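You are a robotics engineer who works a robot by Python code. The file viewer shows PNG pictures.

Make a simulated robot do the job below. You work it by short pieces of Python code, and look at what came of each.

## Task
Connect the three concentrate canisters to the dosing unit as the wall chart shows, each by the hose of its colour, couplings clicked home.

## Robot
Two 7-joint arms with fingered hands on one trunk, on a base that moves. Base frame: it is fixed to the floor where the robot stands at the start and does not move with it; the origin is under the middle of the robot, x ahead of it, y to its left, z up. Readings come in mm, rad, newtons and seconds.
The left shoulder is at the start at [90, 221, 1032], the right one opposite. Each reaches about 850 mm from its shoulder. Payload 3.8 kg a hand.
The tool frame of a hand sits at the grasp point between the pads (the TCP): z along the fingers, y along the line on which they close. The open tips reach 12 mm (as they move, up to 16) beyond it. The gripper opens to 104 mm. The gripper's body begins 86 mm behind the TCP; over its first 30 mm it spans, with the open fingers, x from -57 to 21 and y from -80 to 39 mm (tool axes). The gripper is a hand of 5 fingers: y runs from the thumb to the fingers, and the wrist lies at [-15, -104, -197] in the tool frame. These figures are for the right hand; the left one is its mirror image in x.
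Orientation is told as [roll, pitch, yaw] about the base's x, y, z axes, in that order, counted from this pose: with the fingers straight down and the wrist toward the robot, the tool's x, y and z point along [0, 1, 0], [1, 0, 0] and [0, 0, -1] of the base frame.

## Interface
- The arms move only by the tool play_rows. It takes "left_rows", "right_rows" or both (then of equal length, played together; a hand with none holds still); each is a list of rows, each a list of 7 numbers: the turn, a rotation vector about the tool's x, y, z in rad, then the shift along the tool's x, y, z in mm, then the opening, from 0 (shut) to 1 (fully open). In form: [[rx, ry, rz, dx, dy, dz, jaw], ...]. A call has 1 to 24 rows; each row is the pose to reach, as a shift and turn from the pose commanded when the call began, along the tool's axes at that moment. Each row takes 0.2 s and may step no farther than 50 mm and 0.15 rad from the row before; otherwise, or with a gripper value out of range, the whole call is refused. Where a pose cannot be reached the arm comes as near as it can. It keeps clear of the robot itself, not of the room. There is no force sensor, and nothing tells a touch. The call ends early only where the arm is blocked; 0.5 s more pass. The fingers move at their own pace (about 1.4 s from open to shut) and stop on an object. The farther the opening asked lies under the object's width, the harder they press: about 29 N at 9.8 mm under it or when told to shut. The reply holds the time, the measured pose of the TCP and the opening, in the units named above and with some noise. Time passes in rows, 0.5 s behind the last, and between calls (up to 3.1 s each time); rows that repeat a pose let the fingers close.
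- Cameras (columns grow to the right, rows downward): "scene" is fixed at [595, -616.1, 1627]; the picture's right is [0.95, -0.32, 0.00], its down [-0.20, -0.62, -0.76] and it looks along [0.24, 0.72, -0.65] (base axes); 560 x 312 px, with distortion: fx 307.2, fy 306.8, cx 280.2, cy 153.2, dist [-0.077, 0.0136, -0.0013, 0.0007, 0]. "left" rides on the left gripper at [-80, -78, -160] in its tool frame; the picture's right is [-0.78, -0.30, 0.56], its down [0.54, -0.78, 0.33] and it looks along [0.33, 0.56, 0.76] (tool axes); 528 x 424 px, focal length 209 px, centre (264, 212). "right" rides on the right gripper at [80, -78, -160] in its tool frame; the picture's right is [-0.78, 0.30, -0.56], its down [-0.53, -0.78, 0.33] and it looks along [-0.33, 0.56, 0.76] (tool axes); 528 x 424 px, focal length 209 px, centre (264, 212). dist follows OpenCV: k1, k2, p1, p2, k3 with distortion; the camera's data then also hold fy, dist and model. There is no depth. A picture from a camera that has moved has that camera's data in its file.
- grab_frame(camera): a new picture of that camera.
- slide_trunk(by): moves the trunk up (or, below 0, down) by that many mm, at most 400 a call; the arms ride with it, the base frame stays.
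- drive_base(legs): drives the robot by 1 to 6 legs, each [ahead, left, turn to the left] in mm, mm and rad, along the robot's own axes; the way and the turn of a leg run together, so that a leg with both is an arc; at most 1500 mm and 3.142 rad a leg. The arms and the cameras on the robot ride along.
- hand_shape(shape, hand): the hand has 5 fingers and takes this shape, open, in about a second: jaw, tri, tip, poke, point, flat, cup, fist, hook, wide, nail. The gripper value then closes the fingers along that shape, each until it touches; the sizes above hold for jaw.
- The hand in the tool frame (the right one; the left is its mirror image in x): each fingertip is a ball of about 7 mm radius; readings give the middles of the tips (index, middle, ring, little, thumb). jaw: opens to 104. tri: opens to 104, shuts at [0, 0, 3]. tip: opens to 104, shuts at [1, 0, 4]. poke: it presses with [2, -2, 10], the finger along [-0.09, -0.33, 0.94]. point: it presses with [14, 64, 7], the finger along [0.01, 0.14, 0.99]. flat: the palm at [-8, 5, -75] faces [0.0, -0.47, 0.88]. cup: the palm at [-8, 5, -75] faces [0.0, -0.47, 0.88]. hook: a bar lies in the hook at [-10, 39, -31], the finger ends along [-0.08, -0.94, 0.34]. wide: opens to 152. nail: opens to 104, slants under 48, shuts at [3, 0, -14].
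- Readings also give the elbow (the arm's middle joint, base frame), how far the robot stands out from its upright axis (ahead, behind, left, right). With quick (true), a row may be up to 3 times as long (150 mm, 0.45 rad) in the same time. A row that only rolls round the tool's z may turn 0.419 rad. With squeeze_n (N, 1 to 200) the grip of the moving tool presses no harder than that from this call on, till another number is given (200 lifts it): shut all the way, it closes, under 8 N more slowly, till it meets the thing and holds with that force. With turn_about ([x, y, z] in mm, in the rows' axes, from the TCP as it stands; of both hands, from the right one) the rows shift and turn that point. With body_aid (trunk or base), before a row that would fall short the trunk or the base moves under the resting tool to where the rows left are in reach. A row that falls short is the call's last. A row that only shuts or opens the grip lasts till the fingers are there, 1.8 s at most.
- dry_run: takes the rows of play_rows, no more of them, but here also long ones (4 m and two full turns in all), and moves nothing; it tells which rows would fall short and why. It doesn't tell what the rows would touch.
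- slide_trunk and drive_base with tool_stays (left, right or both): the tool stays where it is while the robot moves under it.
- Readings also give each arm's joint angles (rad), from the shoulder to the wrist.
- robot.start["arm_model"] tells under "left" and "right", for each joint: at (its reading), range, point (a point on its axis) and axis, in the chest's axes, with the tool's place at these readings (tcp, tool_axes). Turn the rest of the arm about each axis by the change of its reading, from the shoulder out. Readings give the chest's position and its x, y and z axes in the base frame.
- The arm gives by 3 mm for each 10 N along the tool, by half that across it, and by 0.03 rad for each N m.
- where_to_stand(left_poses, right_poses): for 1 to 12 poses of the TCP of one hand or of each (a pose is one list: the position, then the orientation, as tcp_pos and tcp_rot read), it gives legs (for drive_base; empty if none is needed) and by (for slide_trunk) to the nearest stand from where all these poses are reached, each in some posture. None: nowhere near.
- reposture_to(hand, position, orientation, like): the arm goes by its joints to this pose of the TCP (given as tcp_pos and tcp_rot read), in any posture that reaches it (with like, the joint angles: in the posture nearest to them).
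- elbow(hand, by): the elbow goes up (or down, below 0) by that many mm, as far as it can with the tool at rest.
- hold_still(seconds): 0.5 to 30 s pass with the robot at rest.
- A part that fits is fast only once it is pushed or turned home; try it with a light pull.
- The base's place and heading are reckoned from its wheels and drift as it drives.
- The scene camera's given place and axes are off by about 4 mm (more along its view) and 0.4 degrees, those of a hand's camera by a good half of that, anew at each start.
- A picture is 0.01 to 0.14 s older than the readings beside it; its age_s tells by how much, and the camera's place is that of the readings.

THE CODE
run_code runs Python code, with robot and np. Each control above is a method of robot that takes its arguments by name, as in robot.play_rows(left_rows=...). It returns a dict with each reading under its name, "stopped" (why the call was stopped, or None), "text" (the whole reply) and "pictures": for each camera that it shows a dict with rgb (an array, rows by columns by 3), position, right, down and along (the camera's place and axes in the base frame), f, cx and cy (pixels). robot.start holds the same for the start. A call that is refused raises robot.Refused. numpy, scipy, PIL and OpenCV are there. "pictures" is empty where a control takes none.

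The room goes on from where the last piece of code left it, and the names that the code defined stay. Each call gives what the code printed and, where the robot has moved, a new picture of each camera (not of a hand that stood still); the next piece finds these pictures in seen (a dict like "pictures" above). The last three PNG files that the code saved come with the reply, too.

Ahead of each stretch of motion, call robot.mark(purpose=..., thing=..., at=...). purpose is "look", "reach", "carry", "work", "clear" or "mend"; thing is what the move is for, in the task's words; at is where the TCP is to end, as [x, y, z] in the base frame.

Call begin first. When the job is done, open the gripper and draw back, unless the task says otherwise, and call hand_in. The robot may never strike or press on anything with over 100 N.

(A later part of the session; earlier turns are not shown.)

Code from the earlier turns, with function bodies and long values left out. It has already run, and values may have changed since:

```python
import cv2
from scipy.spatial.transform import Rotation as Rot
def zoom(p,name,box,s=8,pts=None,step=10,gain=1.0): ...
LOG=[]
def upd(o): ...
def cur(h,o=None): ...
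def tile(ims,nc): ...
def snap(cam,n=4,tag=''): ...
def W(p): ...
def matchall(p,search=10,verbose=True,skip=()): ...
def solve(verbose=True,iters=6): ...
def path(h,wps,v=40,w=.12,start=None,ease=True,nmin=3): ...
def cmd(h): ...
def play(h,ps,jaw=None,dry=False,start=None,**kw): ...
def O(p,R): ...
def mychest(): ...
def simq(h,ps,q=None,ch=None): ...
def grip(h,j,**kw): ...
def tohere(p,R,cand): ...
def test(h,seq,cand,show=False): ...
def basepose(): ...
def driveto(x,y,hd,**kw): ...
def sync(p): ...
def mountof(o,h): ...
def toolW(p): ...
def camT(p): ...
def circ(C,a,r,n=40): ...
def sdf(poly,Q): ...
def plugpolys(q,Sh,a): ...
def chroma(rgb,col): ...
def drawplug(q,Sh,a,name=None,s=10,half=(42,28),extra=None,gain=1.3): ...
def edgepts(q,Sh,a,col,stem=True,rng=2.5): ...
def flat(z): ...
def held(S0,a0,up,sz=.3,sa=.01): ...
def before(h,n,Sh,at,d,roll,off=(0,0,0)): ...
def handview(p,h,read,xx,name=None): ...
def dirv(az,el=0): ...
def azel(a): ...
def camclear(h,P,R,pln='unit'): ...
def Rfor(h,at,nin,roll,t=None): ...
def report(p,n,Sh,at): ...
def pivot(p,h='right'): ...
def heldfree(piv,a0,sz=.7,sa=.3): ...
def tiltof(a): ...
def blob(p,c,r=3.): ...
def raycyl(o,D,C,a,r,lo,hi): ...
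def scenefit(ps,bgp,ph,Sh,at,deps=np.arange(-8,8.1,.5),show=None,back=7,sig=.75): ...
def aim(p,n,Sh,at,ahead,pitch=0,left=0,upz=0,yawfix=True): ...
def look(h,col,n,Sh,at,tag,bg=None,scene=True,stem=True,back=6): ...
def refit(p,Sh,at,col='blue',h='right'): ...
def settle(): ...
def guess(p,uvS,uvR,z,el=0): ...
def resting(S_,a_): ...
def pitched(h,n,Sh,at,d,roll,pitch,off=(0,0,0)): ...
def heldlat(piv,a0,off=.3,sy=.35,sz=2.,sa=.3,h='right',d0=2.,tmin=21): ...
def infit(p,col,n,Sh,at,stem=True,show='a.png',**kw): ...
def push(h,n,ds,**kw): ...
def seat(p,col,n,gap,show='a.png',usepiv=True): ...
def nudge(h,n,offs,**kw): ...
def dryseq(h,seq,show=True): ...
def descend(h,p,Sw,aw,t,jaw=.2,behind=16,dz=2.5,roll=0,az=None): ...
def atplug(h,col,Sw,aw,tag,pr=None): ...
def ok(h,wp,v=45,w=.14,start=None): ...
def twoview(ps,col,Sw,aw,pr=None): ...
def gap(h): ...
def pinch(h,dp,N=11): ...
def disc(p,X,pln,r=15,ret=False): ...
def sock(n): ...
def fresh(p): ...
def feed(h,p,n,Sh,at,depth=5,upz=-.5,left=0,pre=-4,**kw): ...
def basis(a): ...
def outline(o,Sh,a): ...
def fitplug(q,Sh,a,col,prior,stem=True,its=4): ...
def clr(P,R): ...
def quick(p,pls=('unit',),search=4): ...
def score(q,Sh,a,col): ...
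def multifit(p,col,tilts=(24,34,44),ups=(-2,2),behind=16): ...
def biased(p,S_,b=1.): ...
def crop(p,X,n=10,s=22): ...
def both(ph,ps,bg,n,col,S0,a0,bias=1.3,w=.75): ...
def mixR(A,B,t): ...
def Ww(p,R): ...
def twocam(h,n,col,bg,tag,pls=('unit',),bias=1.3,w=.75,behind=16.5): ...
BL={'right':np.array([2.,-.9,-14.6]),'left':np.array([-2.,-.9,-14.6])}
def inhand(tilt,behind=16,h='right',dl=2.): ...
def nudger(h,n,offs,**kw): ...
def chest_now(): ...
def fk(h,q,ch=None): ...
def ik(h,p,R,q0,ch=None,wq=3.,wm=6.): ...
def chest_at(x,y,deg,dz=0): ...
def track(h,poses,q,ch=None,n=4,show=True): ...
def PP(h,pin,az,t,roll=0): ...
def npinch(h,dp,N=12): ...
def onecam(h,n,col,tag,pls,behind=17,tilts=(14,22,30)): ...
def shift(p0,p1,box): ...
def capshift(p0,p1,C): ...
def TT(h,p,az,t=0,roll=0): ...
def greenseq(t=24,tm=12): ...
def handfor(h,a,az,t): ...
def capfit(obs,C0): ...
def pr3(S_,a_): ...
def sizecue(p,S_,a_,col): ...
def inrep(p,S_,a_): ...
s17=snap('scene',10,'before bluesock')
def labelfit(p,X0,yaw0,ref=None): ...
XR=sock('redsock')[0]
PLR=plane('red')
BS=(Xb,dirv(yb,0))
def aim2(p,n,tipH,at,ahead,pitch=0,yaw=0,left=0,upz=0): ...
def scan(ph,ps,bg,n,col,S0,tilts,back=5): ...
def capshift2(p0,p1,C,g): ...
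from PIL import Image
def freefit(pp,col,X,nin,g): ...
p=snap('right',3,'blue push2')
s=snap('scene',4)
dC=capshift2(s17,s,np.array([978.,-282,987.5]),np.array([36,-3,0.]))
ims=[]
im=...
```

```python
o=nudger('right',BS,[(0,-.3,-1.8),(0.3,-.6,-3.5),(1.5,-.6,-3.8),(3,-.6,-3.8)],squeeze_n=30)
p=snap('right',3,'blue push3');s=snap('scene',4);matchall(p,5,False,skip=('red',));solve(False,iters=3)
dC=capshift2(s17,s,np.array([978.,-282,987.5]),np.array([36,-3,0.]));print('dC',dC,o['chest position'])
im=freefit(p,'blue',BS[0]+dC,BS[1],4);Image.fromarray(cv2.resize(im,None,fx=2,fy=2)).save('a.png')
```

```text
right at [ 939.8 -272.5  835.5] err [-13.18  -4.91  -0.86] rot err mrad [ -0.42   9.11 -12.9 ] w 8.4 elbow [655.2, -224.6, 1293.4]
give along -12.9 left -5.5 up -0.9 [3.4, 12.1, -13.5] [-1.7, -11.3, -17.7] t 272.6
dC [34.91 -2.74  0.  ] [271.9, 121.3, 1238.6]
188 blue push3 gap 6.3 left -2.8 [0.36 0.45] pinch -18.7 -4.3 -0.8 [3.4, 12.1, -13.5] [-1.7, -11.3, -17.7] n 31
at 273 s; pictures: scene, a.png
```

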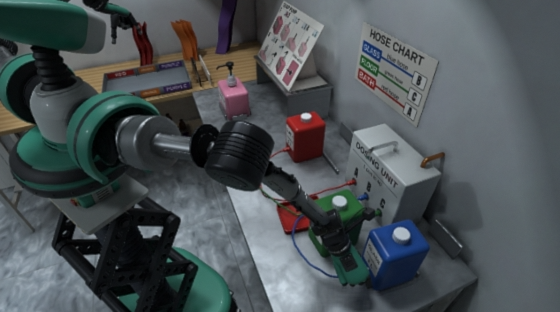

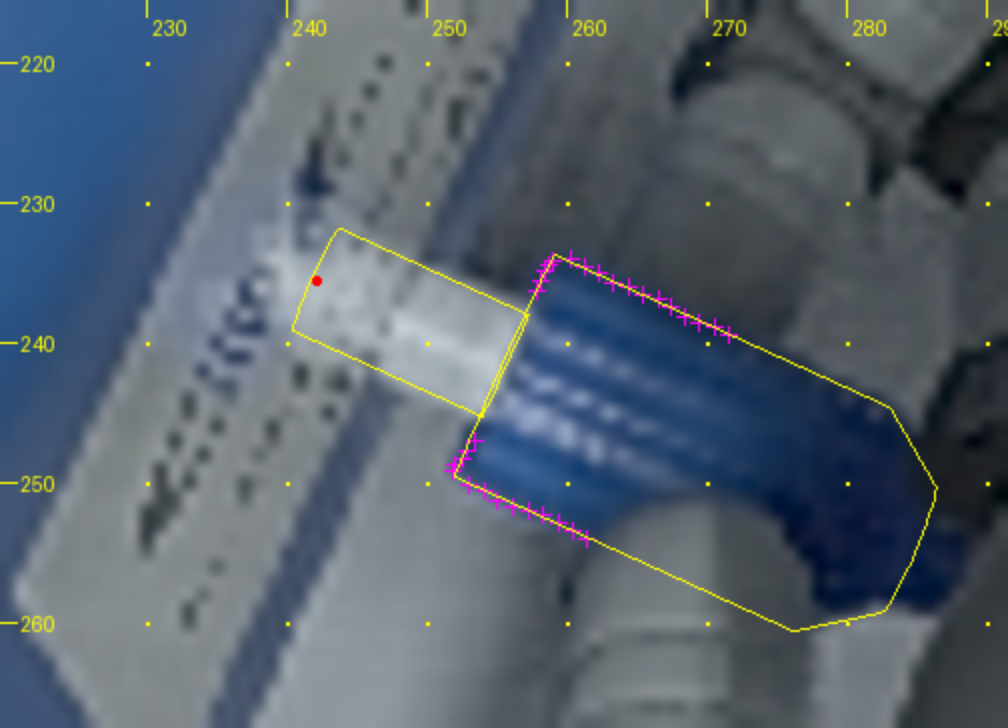

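```python
o=nudger('right',BS,[(0,-.8,.5),(0,-1.5,.8),(0,-1.8,.8),(3,-1.5,.8),(3.5,-1.5,.8)],squeeze_n=200)
p=snap('right',3,'blue push4');s=snap('scene',4);matchall(p,5,False,skip=('red',));solve(False,iters=3)
dC=capshift2(s17,s,np.array([978.,-282,987.5]),np.array([36,-3,0.]));print('dC',dC,o['chest position'])
im=freefit(p,'blue',BS[0]+dC,BS[1],4);Image.fromarray(cv2.resize(im,None,fx=2,fy=2)).save('a.png')
```

```text
right at [ 943.7 -276.5  836.7] err [-12.7   -7.24  -0.46] rot err mrad [-4.43  8.95 -9.92] w 8.6 elbow [655.1, -224.9, 1293.6]
give along -12.3 left -7.8 up -0.5 [3.4, 12.1, -13.5] [-3.2, -12.3, -17.3] t 273.8
dC [37.41 -4.18  0.  ] [271.9, 120.0, 1238.3]
190 blue push4 gap 6.8 left -0.2 [1.5  0.97] pinch -17.9 -6.8 -1.2 [3.4, 12.1, -13.5] [-3.2, -12.3, -17.3] n 5
at 274 s; pictures: scene, right, a.png
```

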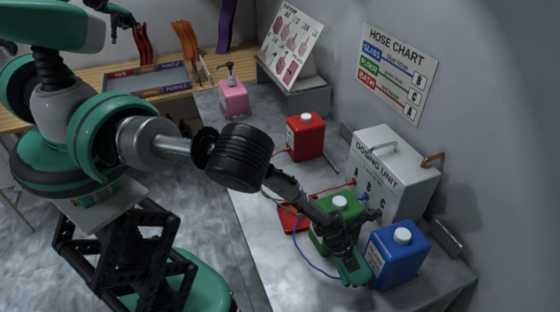

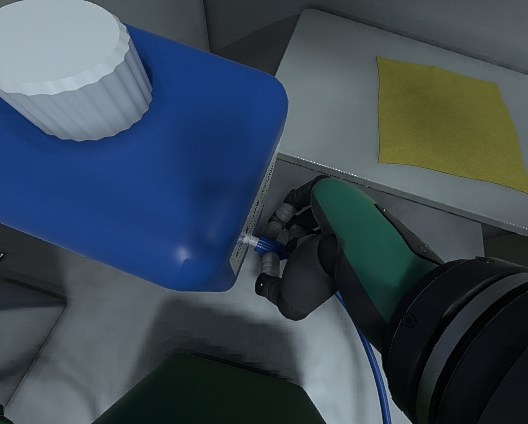

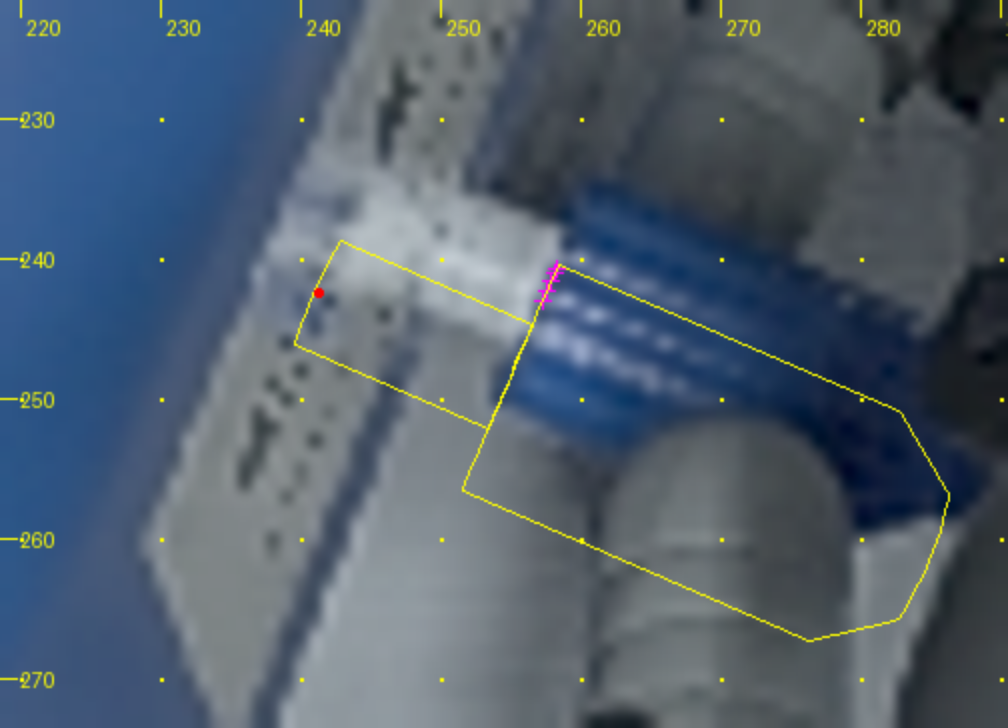

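```python
robot.mark(purpose='mend',thing='blue hose coupling: unload before a new grip',at=list(cur('right')[0]))
o=nudger('right',BS,[(-3,-1.8,-.1),(-8,-4.8,-.3),(-12,-7.2,-.4),(-13.3,-7.6,-.4)])
p=snap('right',4,'blue unloaded');s=snap('scene',4);matchall(p,5,False,skip=('red',));solve(False,iters=3)
dC=capshift2(s17,s,np.array([978.,-282,987.5]),np.array([37,-4,0.]));print('dC',dC,o['chest position'])
im=freefit(p,'blue',BS[0]+dC+[0,-4.5,0],dirv(0),7);Image.fromarray(cv2.resize(im,None,fx=2,fy=2)).save('a.png')
zoom(p,'b.png',(190,130,340,310),s=6,gain=1.6)
```

```text
right at [ 942.3 -276.3  835.2] err [-0.46 -0.08 -1.56] rot err mrad [-1.26  4.19  0.02] w 8.0 elbow [654.0, -220.6, 1297.2]
give along -0.5 left -0.1 up -1.6 [3.4, 12.1, -13.5] [-1.0, -11.5, -15.6] t 274.9
dC [37.4  -4.27  0.  ] [276.2, 119.8, 1238.6]
192 blue unloaded gap 6.0 left 0.1 [-0.42 -0.04] pinch -18.3 -1.0 -1.2 [3.4, 12.1, -13.5] [-1.0, -11.5, -15.6] n 33
at 275 s; pictures: scene, left, a.png, b.png
```

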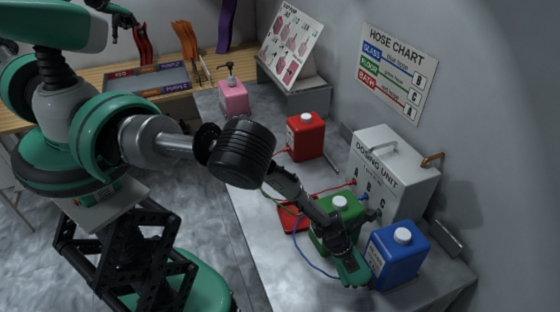

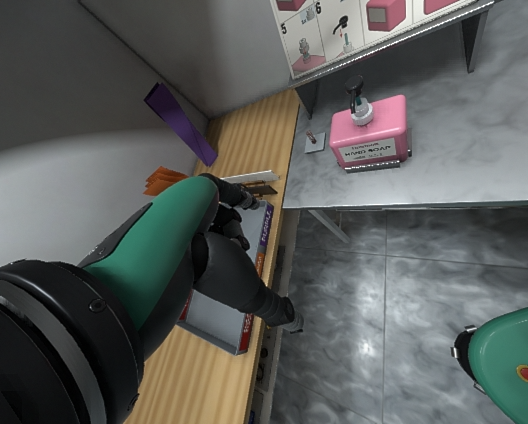

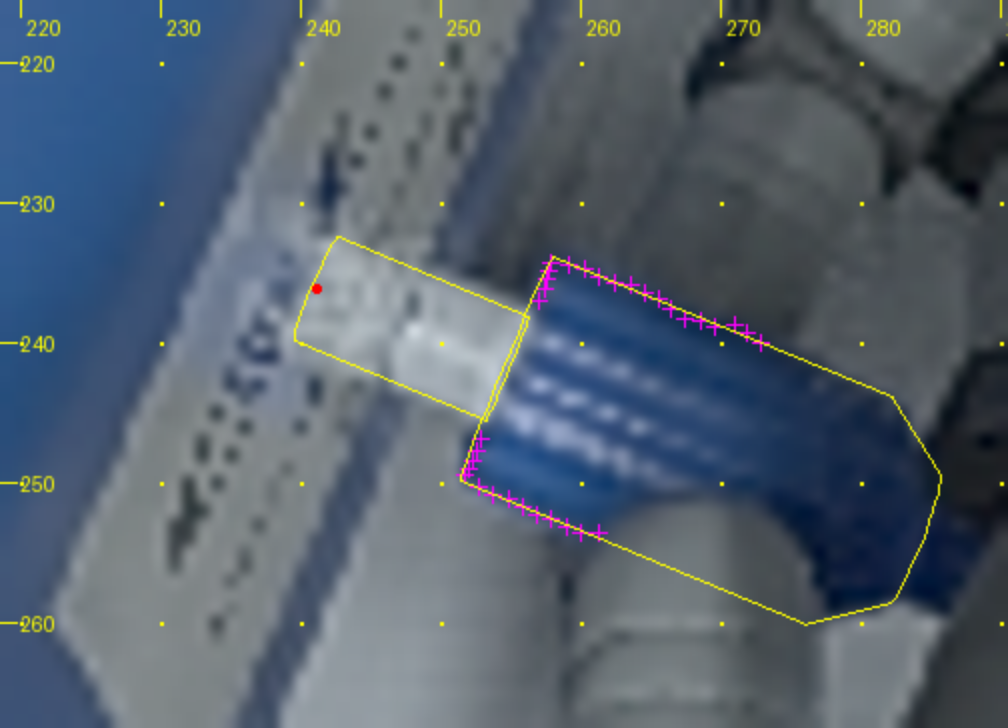

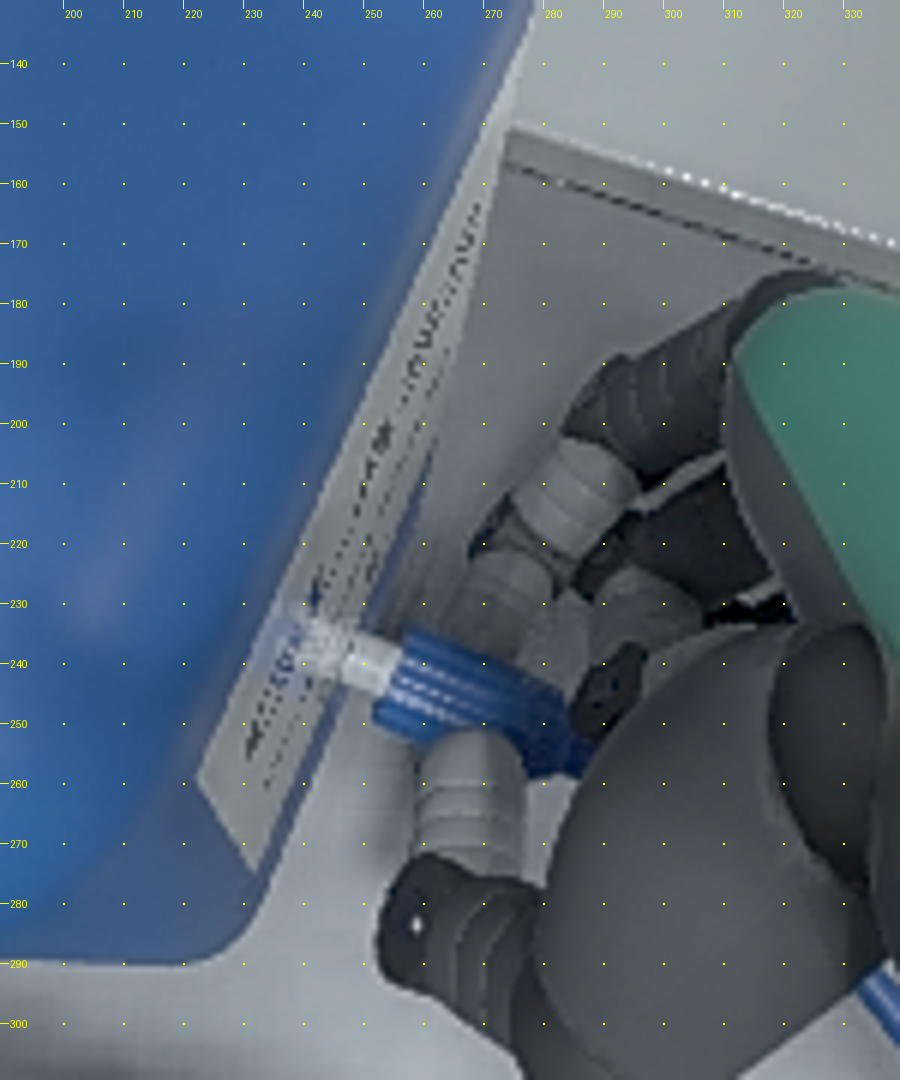

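```python
Xl,yl=labelfit(s,BS[0]+dC+[0,-4,0],0.);print(Xl,yl)
X2=BS[0]+dC+[0,-4.5,0];BS2=(X2,dirv(0.))
P,R=toolW(p);sync(p)
Rn=Rot.from_euler('z',3,degrees=True).as_matrix()@R
pinT=X2+np.array([-(6.3+27.5),0.3,0.3]);Pn=pinT-Rn@np.array([2.7,-1,-14.2]);print(P,Pn)
robot.mark(purpose='mend',thing='blue hose coupling: grip behind its body',at=list(Pn))
st=cmd('right');w1=O(Pn,Rn)
ps=[st,st]+path('right',[w1],v=6,w=.05,start=st)
o=play('right',ps,jaw=[.17]*len(ps))
p=snap('right',4,'blue regrip');matchall(p,5,False,skip=('red',));solve(False,iters=3)
im=freefit(p,'blue',*BS2,6.5);zoom(p,'a.png',(205,200,305,280),s=11,gain=1.7);Image.fromarray(cv2.resize(im,None,fx=2,fy=2)).save('b.png')
```

```text
label [ 1.37 -0.56  0.97] 0.8885309138180169
[ 951.79 -287.59  850.2 ] 0.971557280078723
[ 937.2  -285.09  835.78] [ 920.17 -284.89  836.65]
right at [ 925.8 -275.2  837.4] err [0.95 1.6  0.75] rot err mrad [ 5.61 -3.36 -4.8 ] w 17.7 elbow [653.9, -219.8, 1307.8]
194 blue regrip gap 6.7 left 0.5 [-2.13 -3.84] pinch -31.7 0.9 -0.1 [3.1, 17.0, -12.4] [1.8, -16.6, -14.8] n 52
at 277 s; pictures: scene, right, a.png, b.png
```

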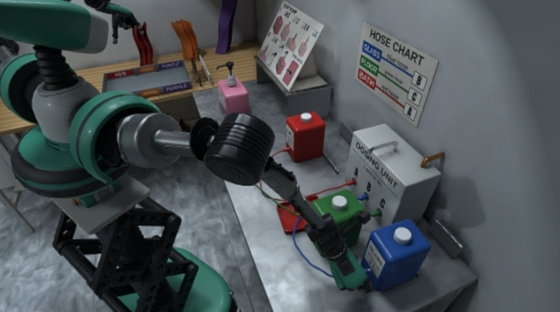

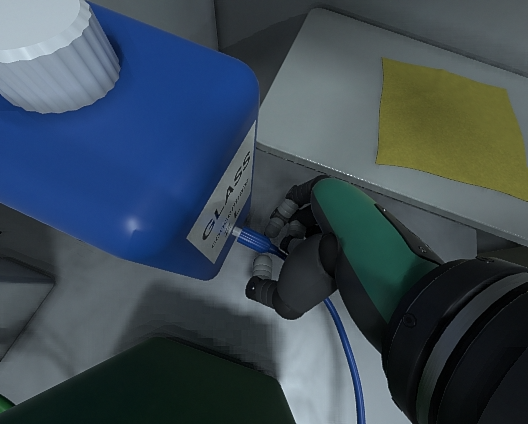

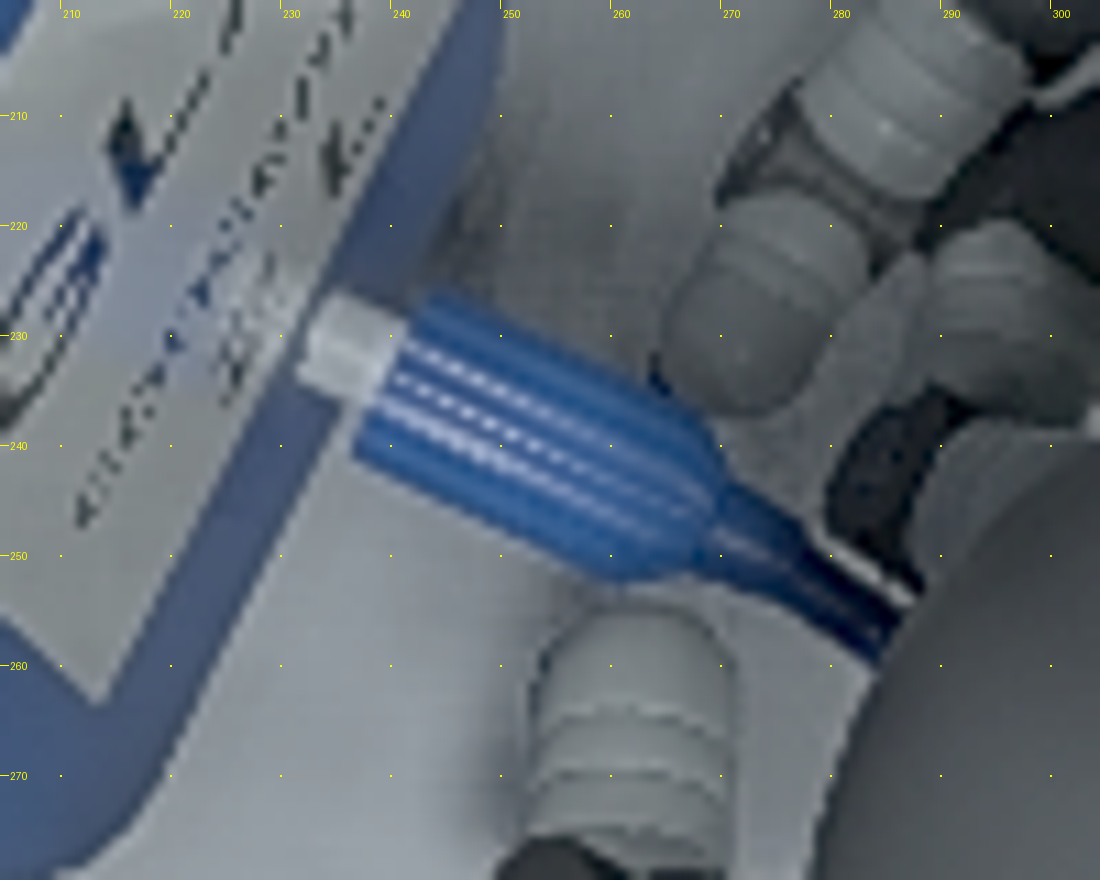

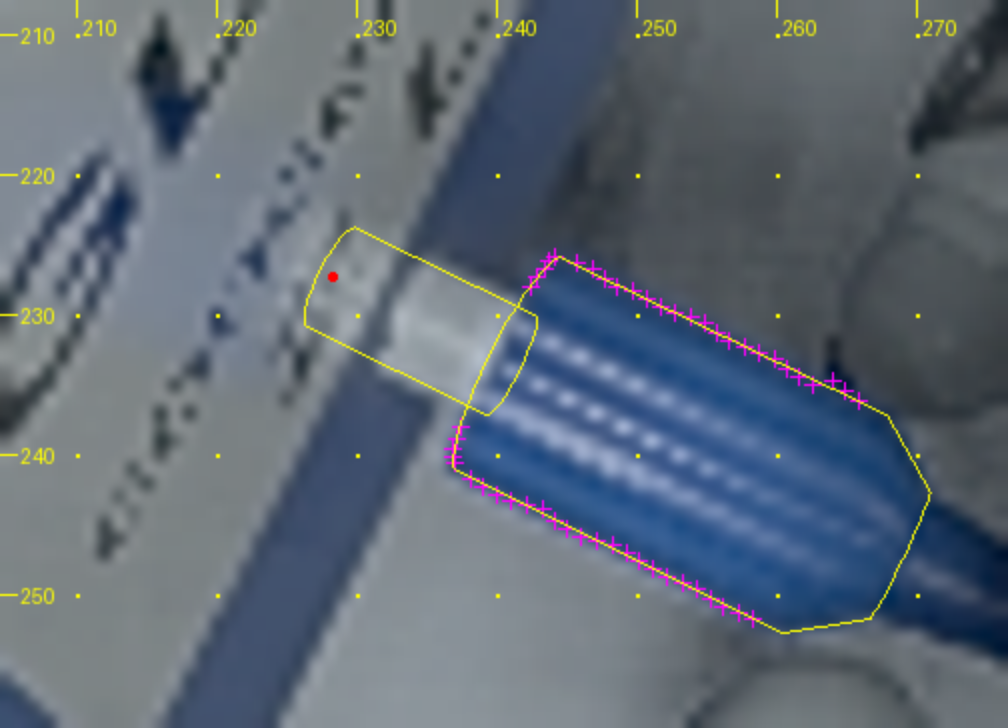

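```python
P,R=toolW(p);t=np.array(p['read']['right_fingertips']);print('index-thumb',R@(t[0]-t[4]), 'closed', R@np.array([1,19,2.]))
Rn=Rot.from_euler('z',-11,degrees=True).as_matrix()@R;print(Rn@np.array([1,19,2.]))
sync(p);st=cmd('right')
pinT=X2+np.array([-36.7,0.9,0.]);Pn=pinT-Rn@np.array([2.7,-.5,-14.]);w1=O(Pn,Rn)
print(ok('right',[w1],v=6,w=.06), ok('right',[(w1[0]+[25,0,0],w1[1])],v=6,w=.06))
ps=path('right',[w1],v=6,w=.06,start=st)
o=play('right',ps)
p=snap('right',4,'blue regrip2');matchall(p,5,False,skip=('red',));solve(False,iters=3)
im=freefit(p,'blue',*BS2,6.5);zoom(p,'a.png',(205,200,305,280),s=11,gain=1.7)
```

```text
index-thumb [  5.04 -32.13  -8.88] closed [  3.36 -18.02  -5.47]
[ -0.14 -18.33  -5.47]
5 every row is in reach
6 every row is in reach
True True
right at [ 922.1 -275.7  835.9] err [-0.25  0.74 -0.76] rot err mrad [-0.9   1.6   8.77] w 17.7 elbow [652.9, -225.0, 1303.9]
195 blue regrip2 gap 8.2 left -0.2 [-1.84 -2.52] pinch -38.6 -0.9 -1.9 [3.1, 17.0, -12.4] [1.8, -16.6, -14.8] n 52
at 279 s; pictures: scene, right, a.png
```

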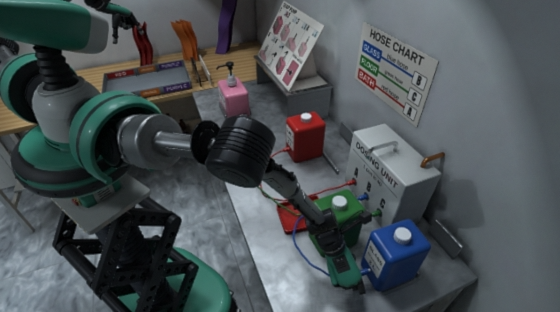

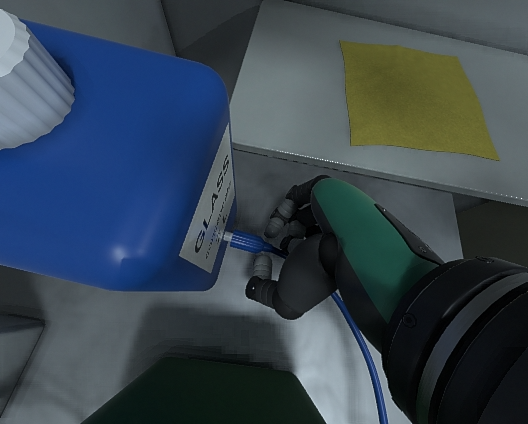

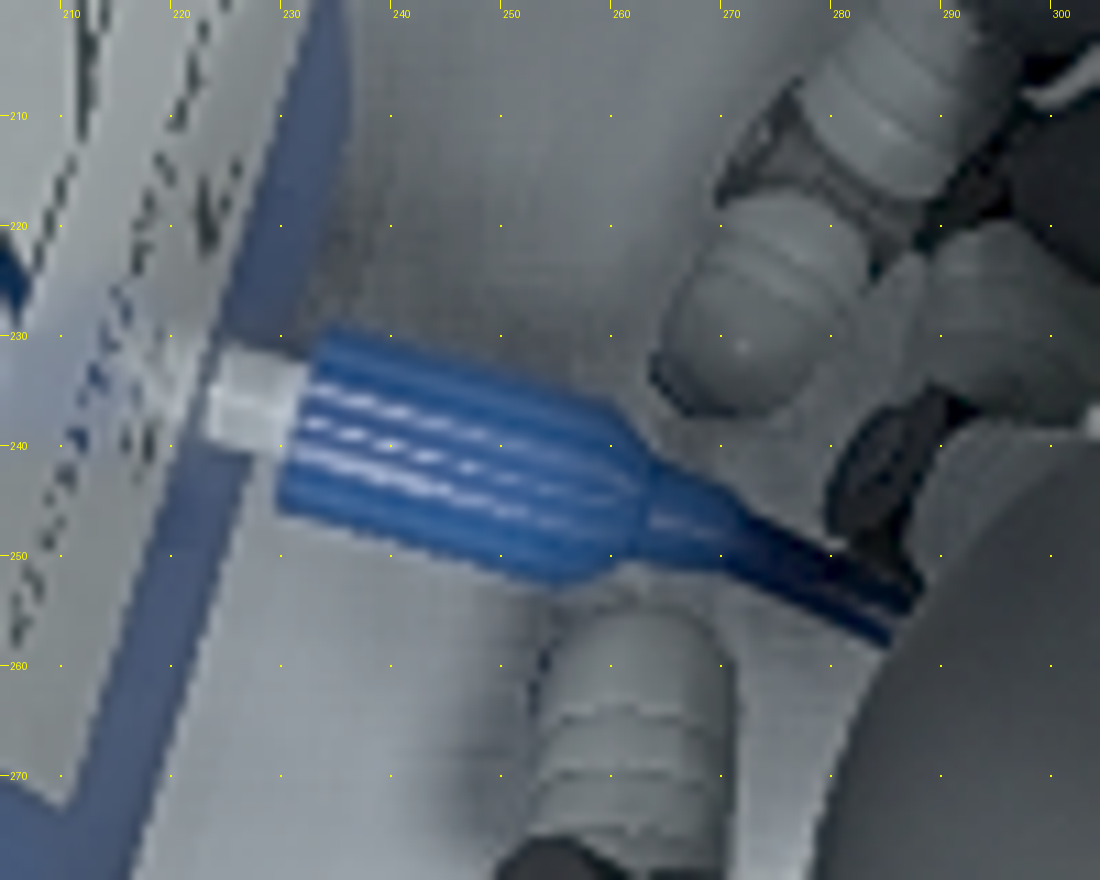

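```python
npinch('right',[0.6,0.3,1.4],14)
p=snap('right',4,'blue regrip3');matchall(p,5,False,skip=('red',));solve(False,iters=3)
print(cur('right')[0]-cmd('right')[0])
im=freefit(p,'blue',*BS2,7);zoom(p,'a.png',(205,200,305,280),s=11,gain=1.7)
```

```text
right at [ 916.7 -279.4  834.6] err [-6.25 -3.26 -3.46] rot err mrad [0.39 4.42 2.42] w 5.1 elbow [652.1, -224.7, 1304.2]
gap 19.1
[-6.25 -3.26 -3.46]
196 blue regrip3 gap 6.9 left -0.2 [-0.71 -8.75] pinch -38.9 -2.3 -0.4 [8.7, 8.4, -12.3] [4.1, -10.7, -15.9] n 52
at 281 s; pictures: scene, right, a.png
```

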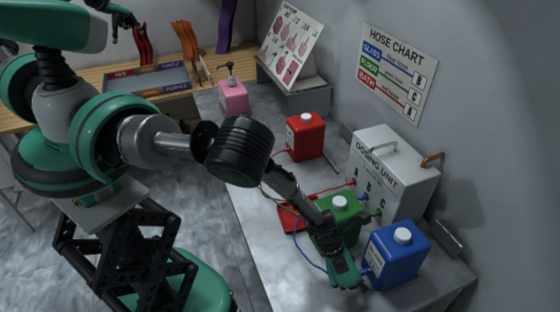

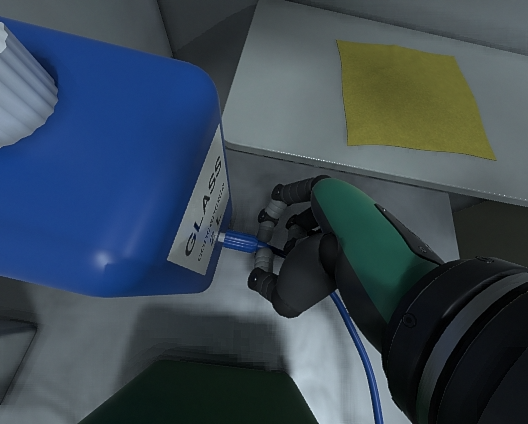

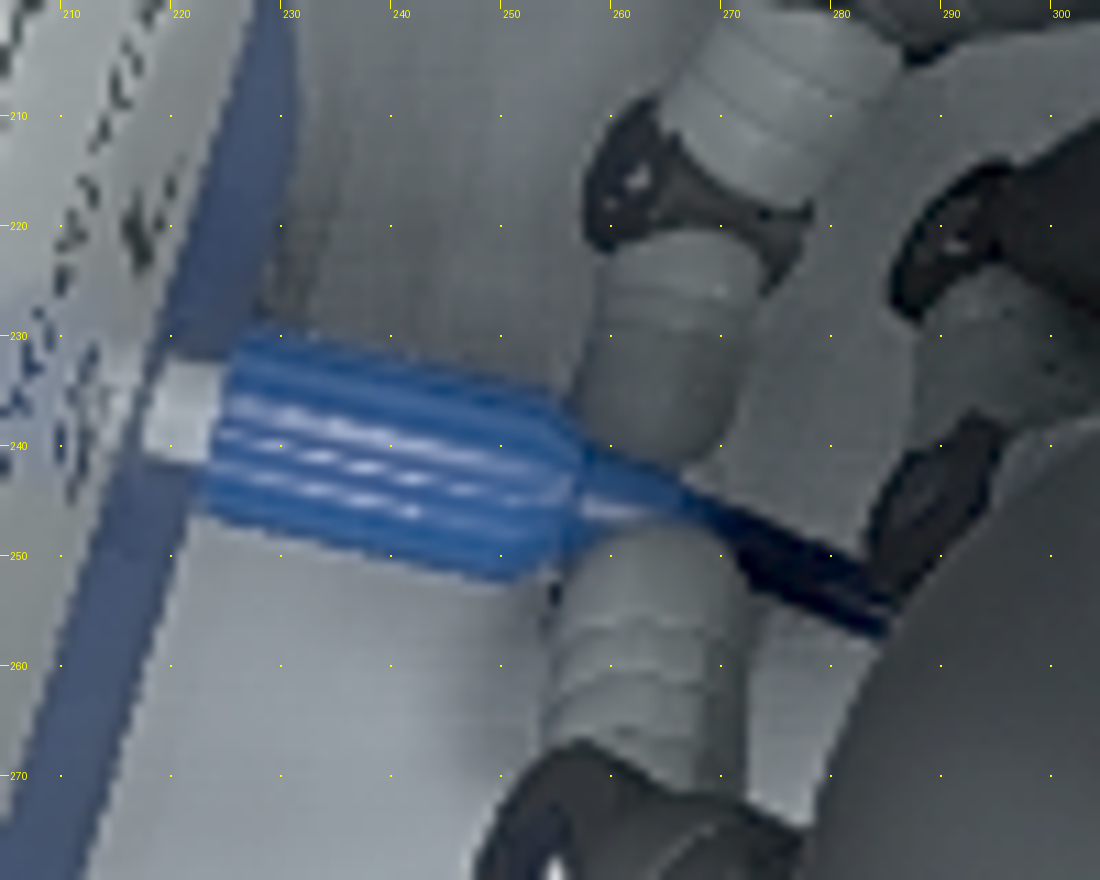

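```python
robot.mark(purpose='work',thing='blue hose coupling into the blue canister',at=list(cur('right')[0]+[8,0,0]))
o=nudger('right',BS2,[(0,0,-2),(0.5,.2,-3.6),(2.5,1.1,-4),(4.5,2,-4),(6.5,2.9,-4),(8,3.4,-4)],squeeze_n=30)
p=snap('right',3,'blue push5');s=snap('scene',4);matchall(p,5,False,skip=('red',));solve(False,iters=3)
dC2=capshift2(s17,s,np.array([978.,-282,987.5]),np.array([37,-4,0.]));print('dC',dC2,o['chest position'])
im=freefit(p,'blue',X2+dC2-dC,BS2[1],4);zoom(p,'a.png',(205,200,305,280),s=11,gain=1.7)
```

```text
right at [ 921.4 -275.8  832.3] err [-9.53 -3.11 -1.76] rot err mrad [-3.87  1.9  -1.24] w 3.6 elbow [652.7, -226.1, 1299.0]
give along -9.5 left -3.0 up -1.8 [4.3, 7.8, -15.0] [1.3, -9.4, -16.9] t 282.2
dC [38.   -4.56  0.  ] [274.0, 120.1, 1238.6]
197 blue push5 gap 6.1 left -0.1 [-4.79 -6.73] pinch -38.9 1.3 -2.8 [4.3, 7.8, -15.0] [1.3, -9.4, -16.9] n 52
at 282 s; pictures: scene, right, a.png
```

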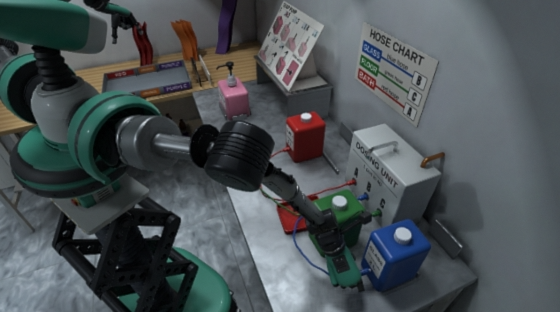

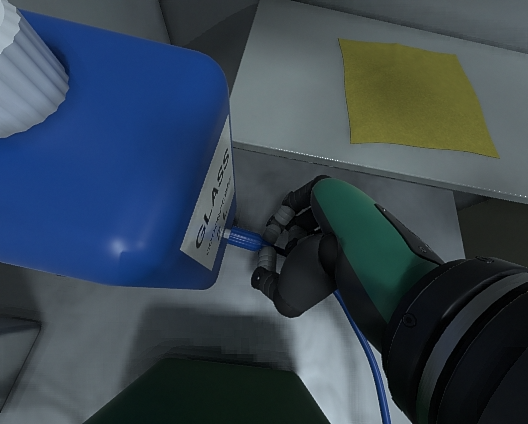

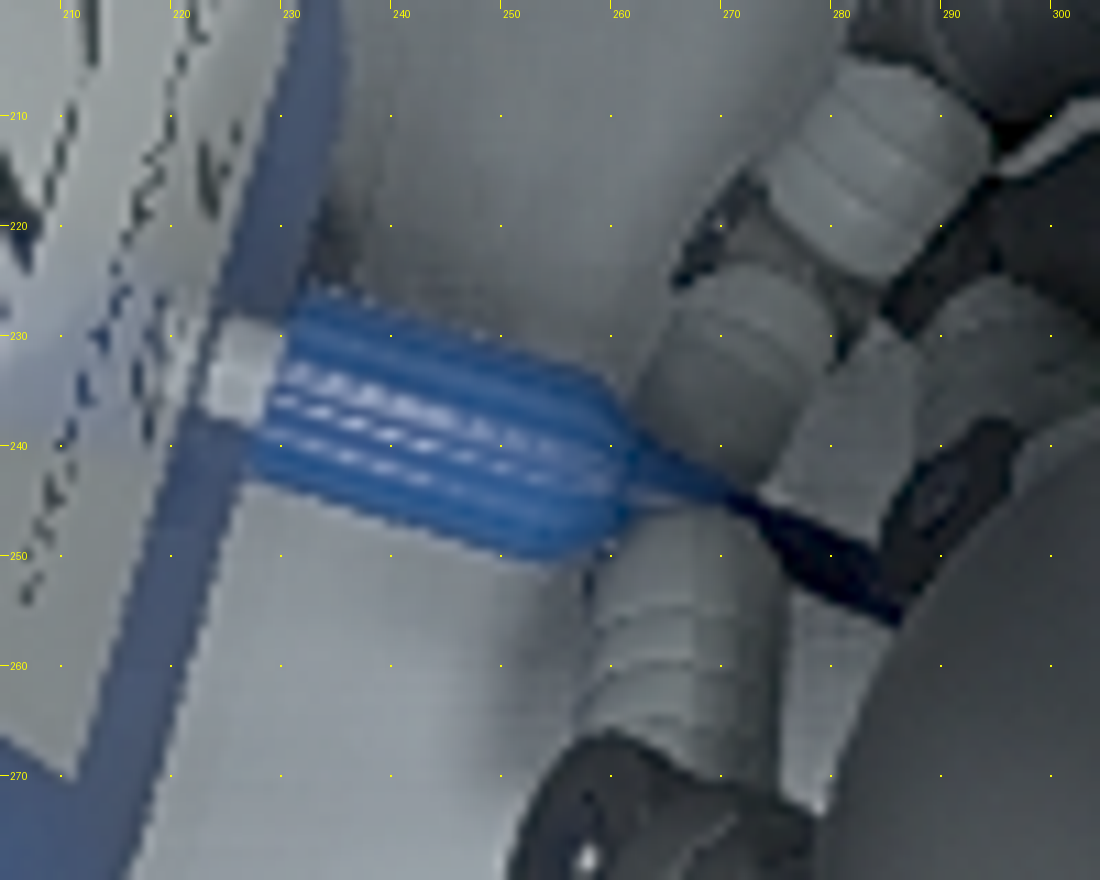

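```python
o=nudger('right',BS2,[(0.3,-1.4,-.3),(1.5,-2.2,-.6),(3.2,-1.9,-.6),(5,-1.5,-.6),(6,-1.3,-.6)],squeeze_n=30)
p=snap('right',3,'blue push6');s=snap('scene',4);matchall(p,5,False,skip=('red',));solve(False,iters=3)
dC2=capshift2(s17,s,np.array([978.,-282,987.5]),np.array([37,-4,0.]));print('dC',dC2,o['chest position'])
im=freefit(p,'blue',X2+dC2-dC,BS2[1],3);zoom(p,'a.png',(205,200,305,280),s=11,gain=1.7)
```

```text
right at [ 925.1 -280.1  832. ] err [-11.83  -6.15  -1.46] rot err mrad [-3.39  6.76 -1.15] w 4.2 elbow [653.6, -227.2, 1291.8]
give along -11.9 left -6.1 up -1.5 [4.8, 7.7, -15.4] [1.5, -8.0, -17.5] t 283.4
dC [40.02 -5.97  0.  ] [273.5, 119.6, 1238.6]
199 blue push6 gap 4.3 left -3.9 [-2.37 -4.48] pinch -35.8 -3.3 -2.9 [4.8, 7.7, -15.4] [1.5, -8.0, -17.5] n 52
at 283 s; pictures: scene, right, a.png
```

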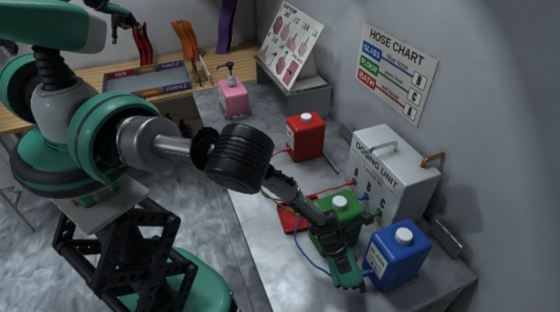

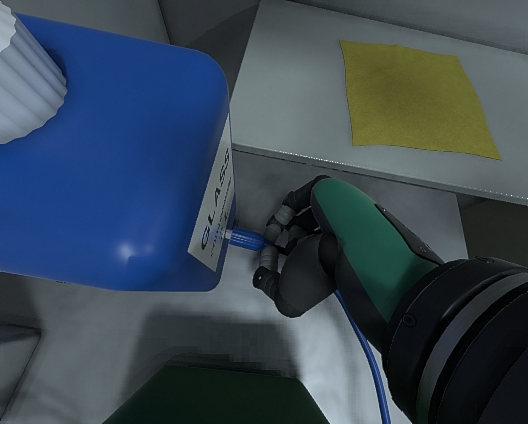

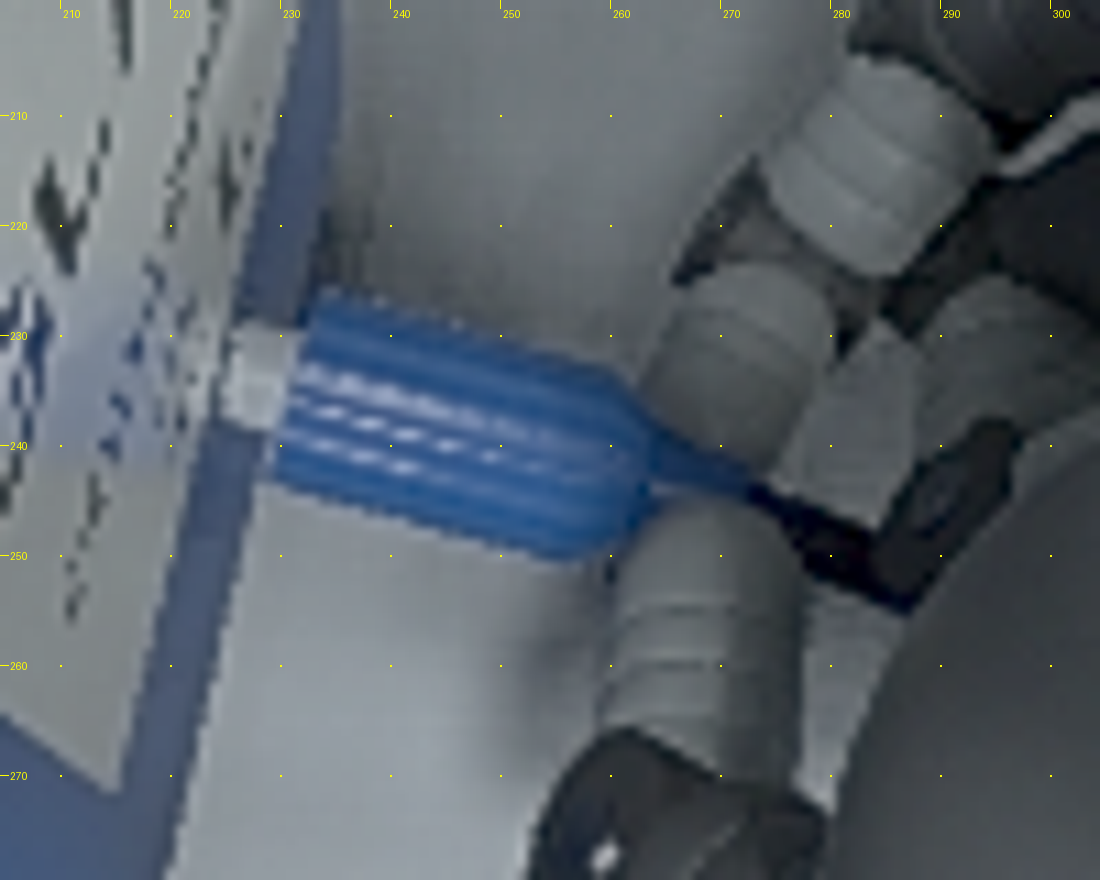

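```python
Xl,yl=labelfit(s,X2+dC2-dC+[1,-3.5,0],3.);print(Xl,yl)
BS3=(X2+dC2-dC+[0.5,-3.9,0],dirv(3.))
o=nudger('right',BS3,[(0.2,-1.2,0),(1,-2.2,0),(2.5,-2,0),(4,-1.6,0),(5,-1.3,0)],squeeze_n=30)
p=snap('right',3,'blue push7');s=snap('scene',4);matchall(p,5,False,skip=('red',));solve(False,iters=3)
dC3=capshift2(s17,s,np.array([978.,-282,987.5]),np.array([40,-6,0.]));print('dC',dC3,o['chest position'])
im=freefit(p,'blue',BS3[0]+dC3-dC2,BS3[1],3);zoom(p,'a.png',(205,200,305,280),s=11,gain=1.7)
```

```text
label [ 0.19 -0.46  0.23] 0.8918426700640726
[ 954.23 -293.19  850.2 ] 3.2287701826988298
right at [ 933.6 -273.4  828. ] err [-8.4   1.55 -5.46] rot err mrad [2.67 7.14 1.08] w 0.1 elbow [652.4, -225.8, 1286.1]
give along -8.3 left 2.0 up -5.5 [4.7, 3.3, -13.9] [0.4, -0.2, -24.1] t 284.9
dC [40.31 -5.99  0.  ] [273.8, 122.4, 1239.0]
201 blue push7 gap 0.5 left -0.5 [1.51 1.79] pinch -31.4 6.4 -5.5 [4.7, 3.3, -13.9] [0.4, -0.2, -24.1] n 48
at 285 s; pictures: scene, right, a.png
```

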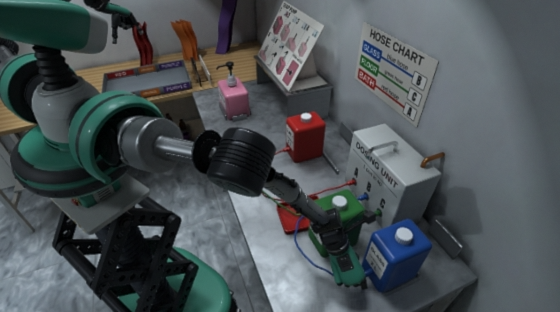

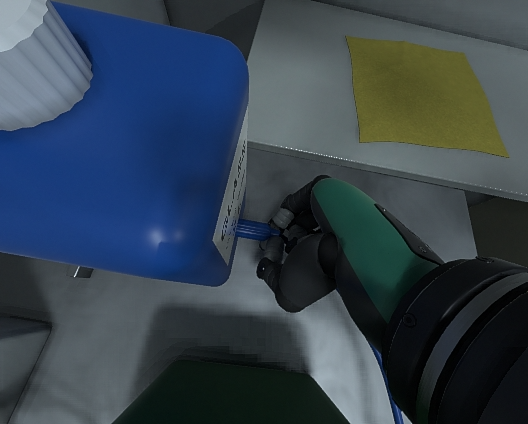

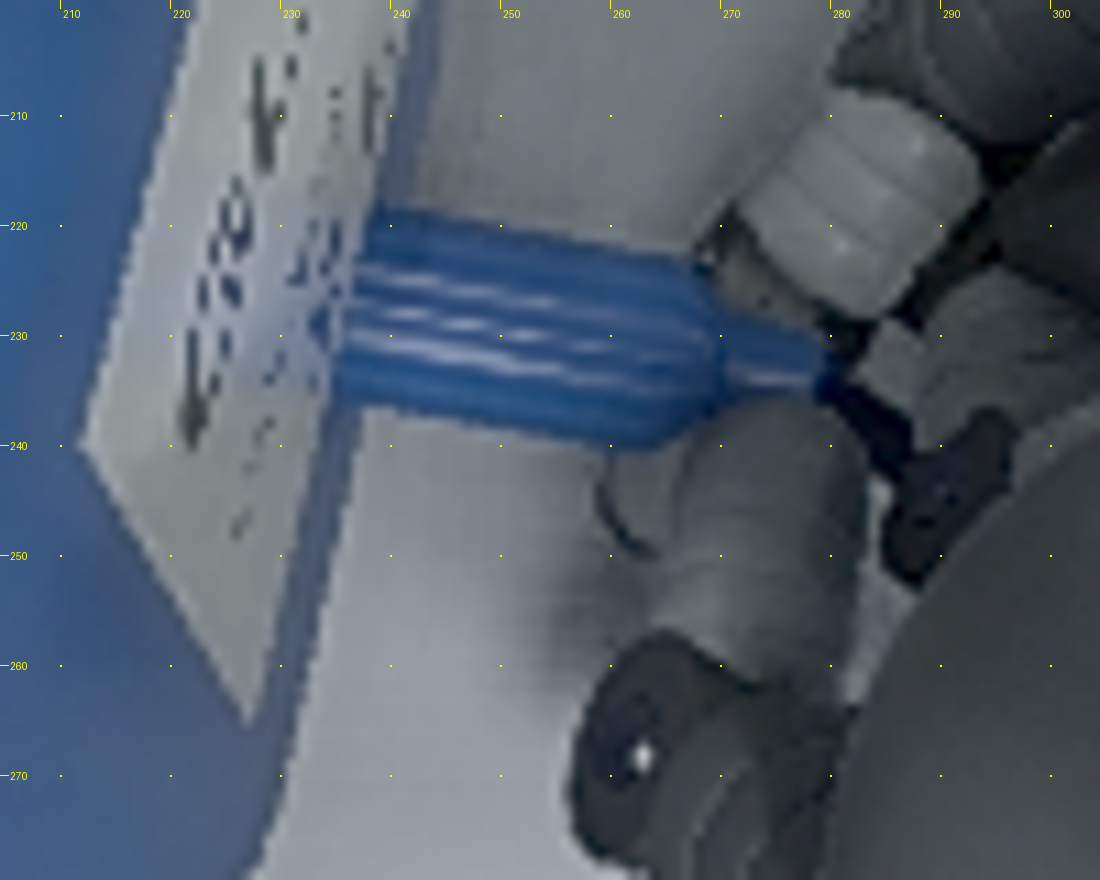

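```python
BS4=(BS3[0]+dC3-dC2+[0,-.5,0],dirv(3.3))
P,R=toolW(p);st=cmd('right');c0=cur('right')
Rn=Rot.from_euler('z',3,degrees=True).as_matrix()@R
def pinw(a,l,u,Rn=Rn): 
    d=BS4[1];l_=np.cross([0,0,1.],d);return O(BS4[0]+d*a+l_*l+[0,0,u]-Rn@BL['right'],Rn)
w0=(c0[0]+np.array([-1.,0,-.5]),st[1])
robot.mark(purpose='work',thing='blue hose coupling: light pull to check it',at=list(pinw(-15.5,0,.5)[0]))
ps=path('right',[w0],v=5,start=st,nmin=2)+[w0]+path('right',[pinw(-33,0,-1.),pinw(-15.5,0,.6)],v=6,w=.05,start=w0)
n0=len(path('right',[w0],v=5,start=st,nmin=2))
jaws=[0]*(n0-1)+[.24]*(len(ps)-n0+1);print(len(ps),n0)
o=play('right',ps,jaw=jaws)
p=snap('right',3,'blue seated');matchall(p,5,False,skip=('red',));solve(False,iters=3)
im=freefit(p,'blue',*BS4,.5);zoom(p,'a.png',(205,200,305,280),s=11,gain=1.7)
```

```text
13 4
right at [ 947.7 -284.9  836.7] err [ 0.   -0.56 -0.21] rot err mrad [-4.9   0.71  8.54] w 24.8 elbow [652.4, -228.3, 1289.6]
203 blue seated gap 0.8 left 2.5 [-1.33 -7.79] pinch -16.1 -0.3 -0.3 [1.7, 20.9, -13.9] [2.4, -20.4, -15.5] n 37
at 288 s; pictures: scene, right, a.png
```

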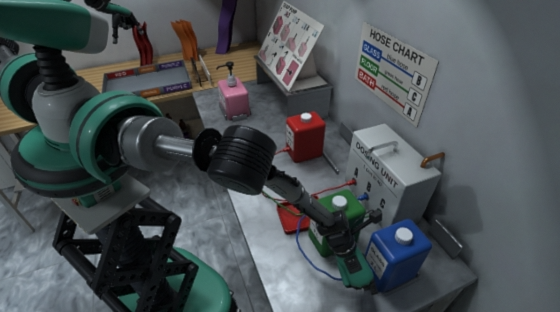

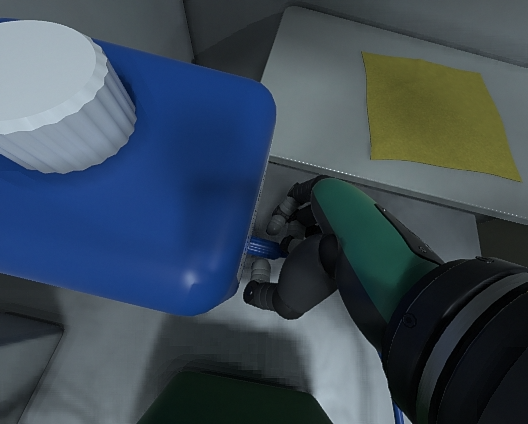

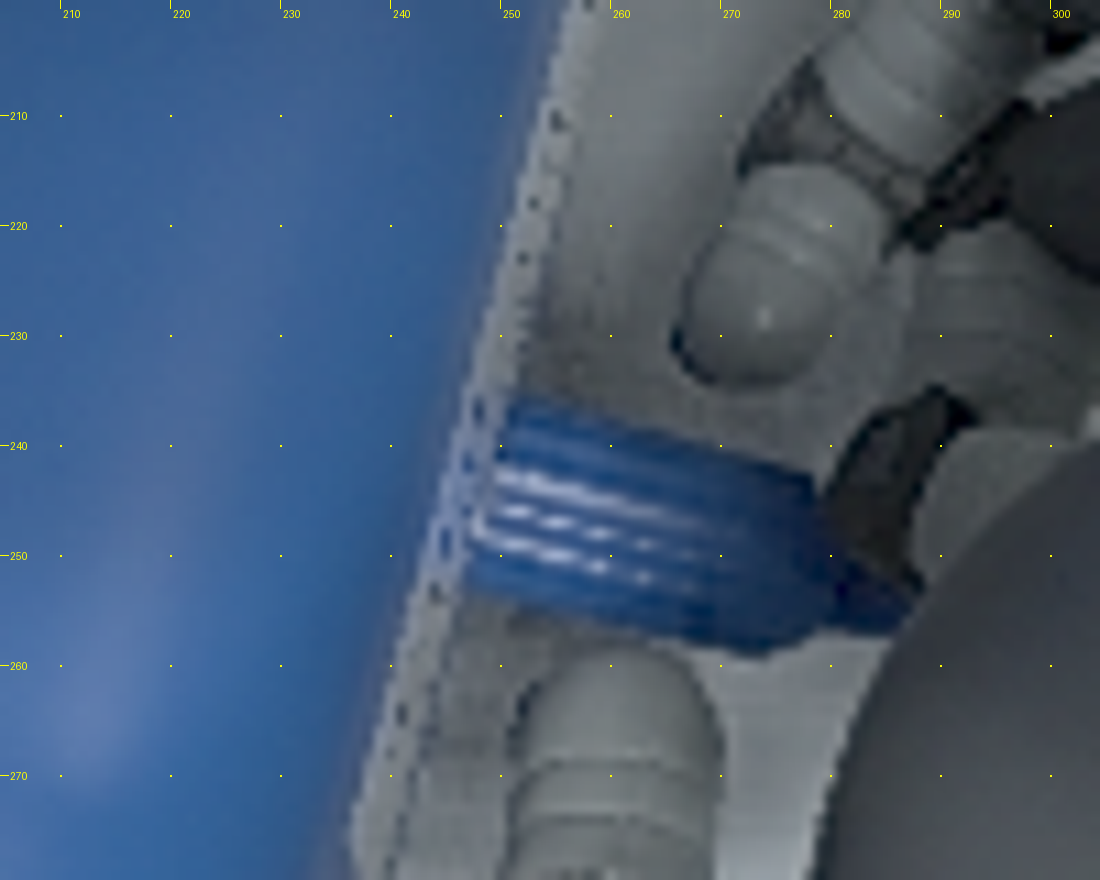

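```python
npinch('right',[-.6,2.3,.3],30)
print(cur('right')[0]-cmd('right')[0])
o=nudger('right',BS4,[(3,.9,0),(6,1.8,0),(8,2.4,0),(8,2.4,0),(4,1.2,0),(0,0,0),(-3,-.8,0),(-5,-1.3,0)],squeeze_n=30)
p=snap('right',3,'blue pull');s=snap('scene',4);matchall(p,5,False,skip=('red',));solve(False,iters=3)
dC4=capshift2(s17,s,np.array([978.,-282,987.5]),np.array([40,-6,0.]));print('dC',dC4,o['chest position'])
im=freefit(p,'blue',BS4[0]+dC4-dC3+[0,2,0],BS4[1],.5);zoom(p,'a.png',(205,200,305,280),s=11,gain=1.7)
```

```text
right at [ 945.5 -283.   837.9] err [-1.6  -0.96  0.69] rot err mrad [-4.95 -0.27 10.33] w 10.3 elbow [656.6, -224.7, 1291.7]
gap 25.2
[-1.6  -0.96  0.69]
right at [ 945.  -283.4  837.6] err [2.81 0.26 0.39] rot err mrad [-3.95 -0.32 12.33] w 8.9 elbow [659.2, -221.7, 1296.6]
give along 2.8 left 0.1 up 0.4 [4.9, 10.8, -13.6] [2.5, -13.8, -14.5] t 291.6
dC [39.79 -6.01  0.  ] [277.0, 120.0, 1239.0]
204 blue pull gap 0.8 left -0.8 [-3.87 -4.04] pinch -15.2 0.1 1.0 [4.9, 10.8, -13.6] [2.5, -13.8, -14.5] n 31
at 292 s; pictures: scene, right, a.png
```

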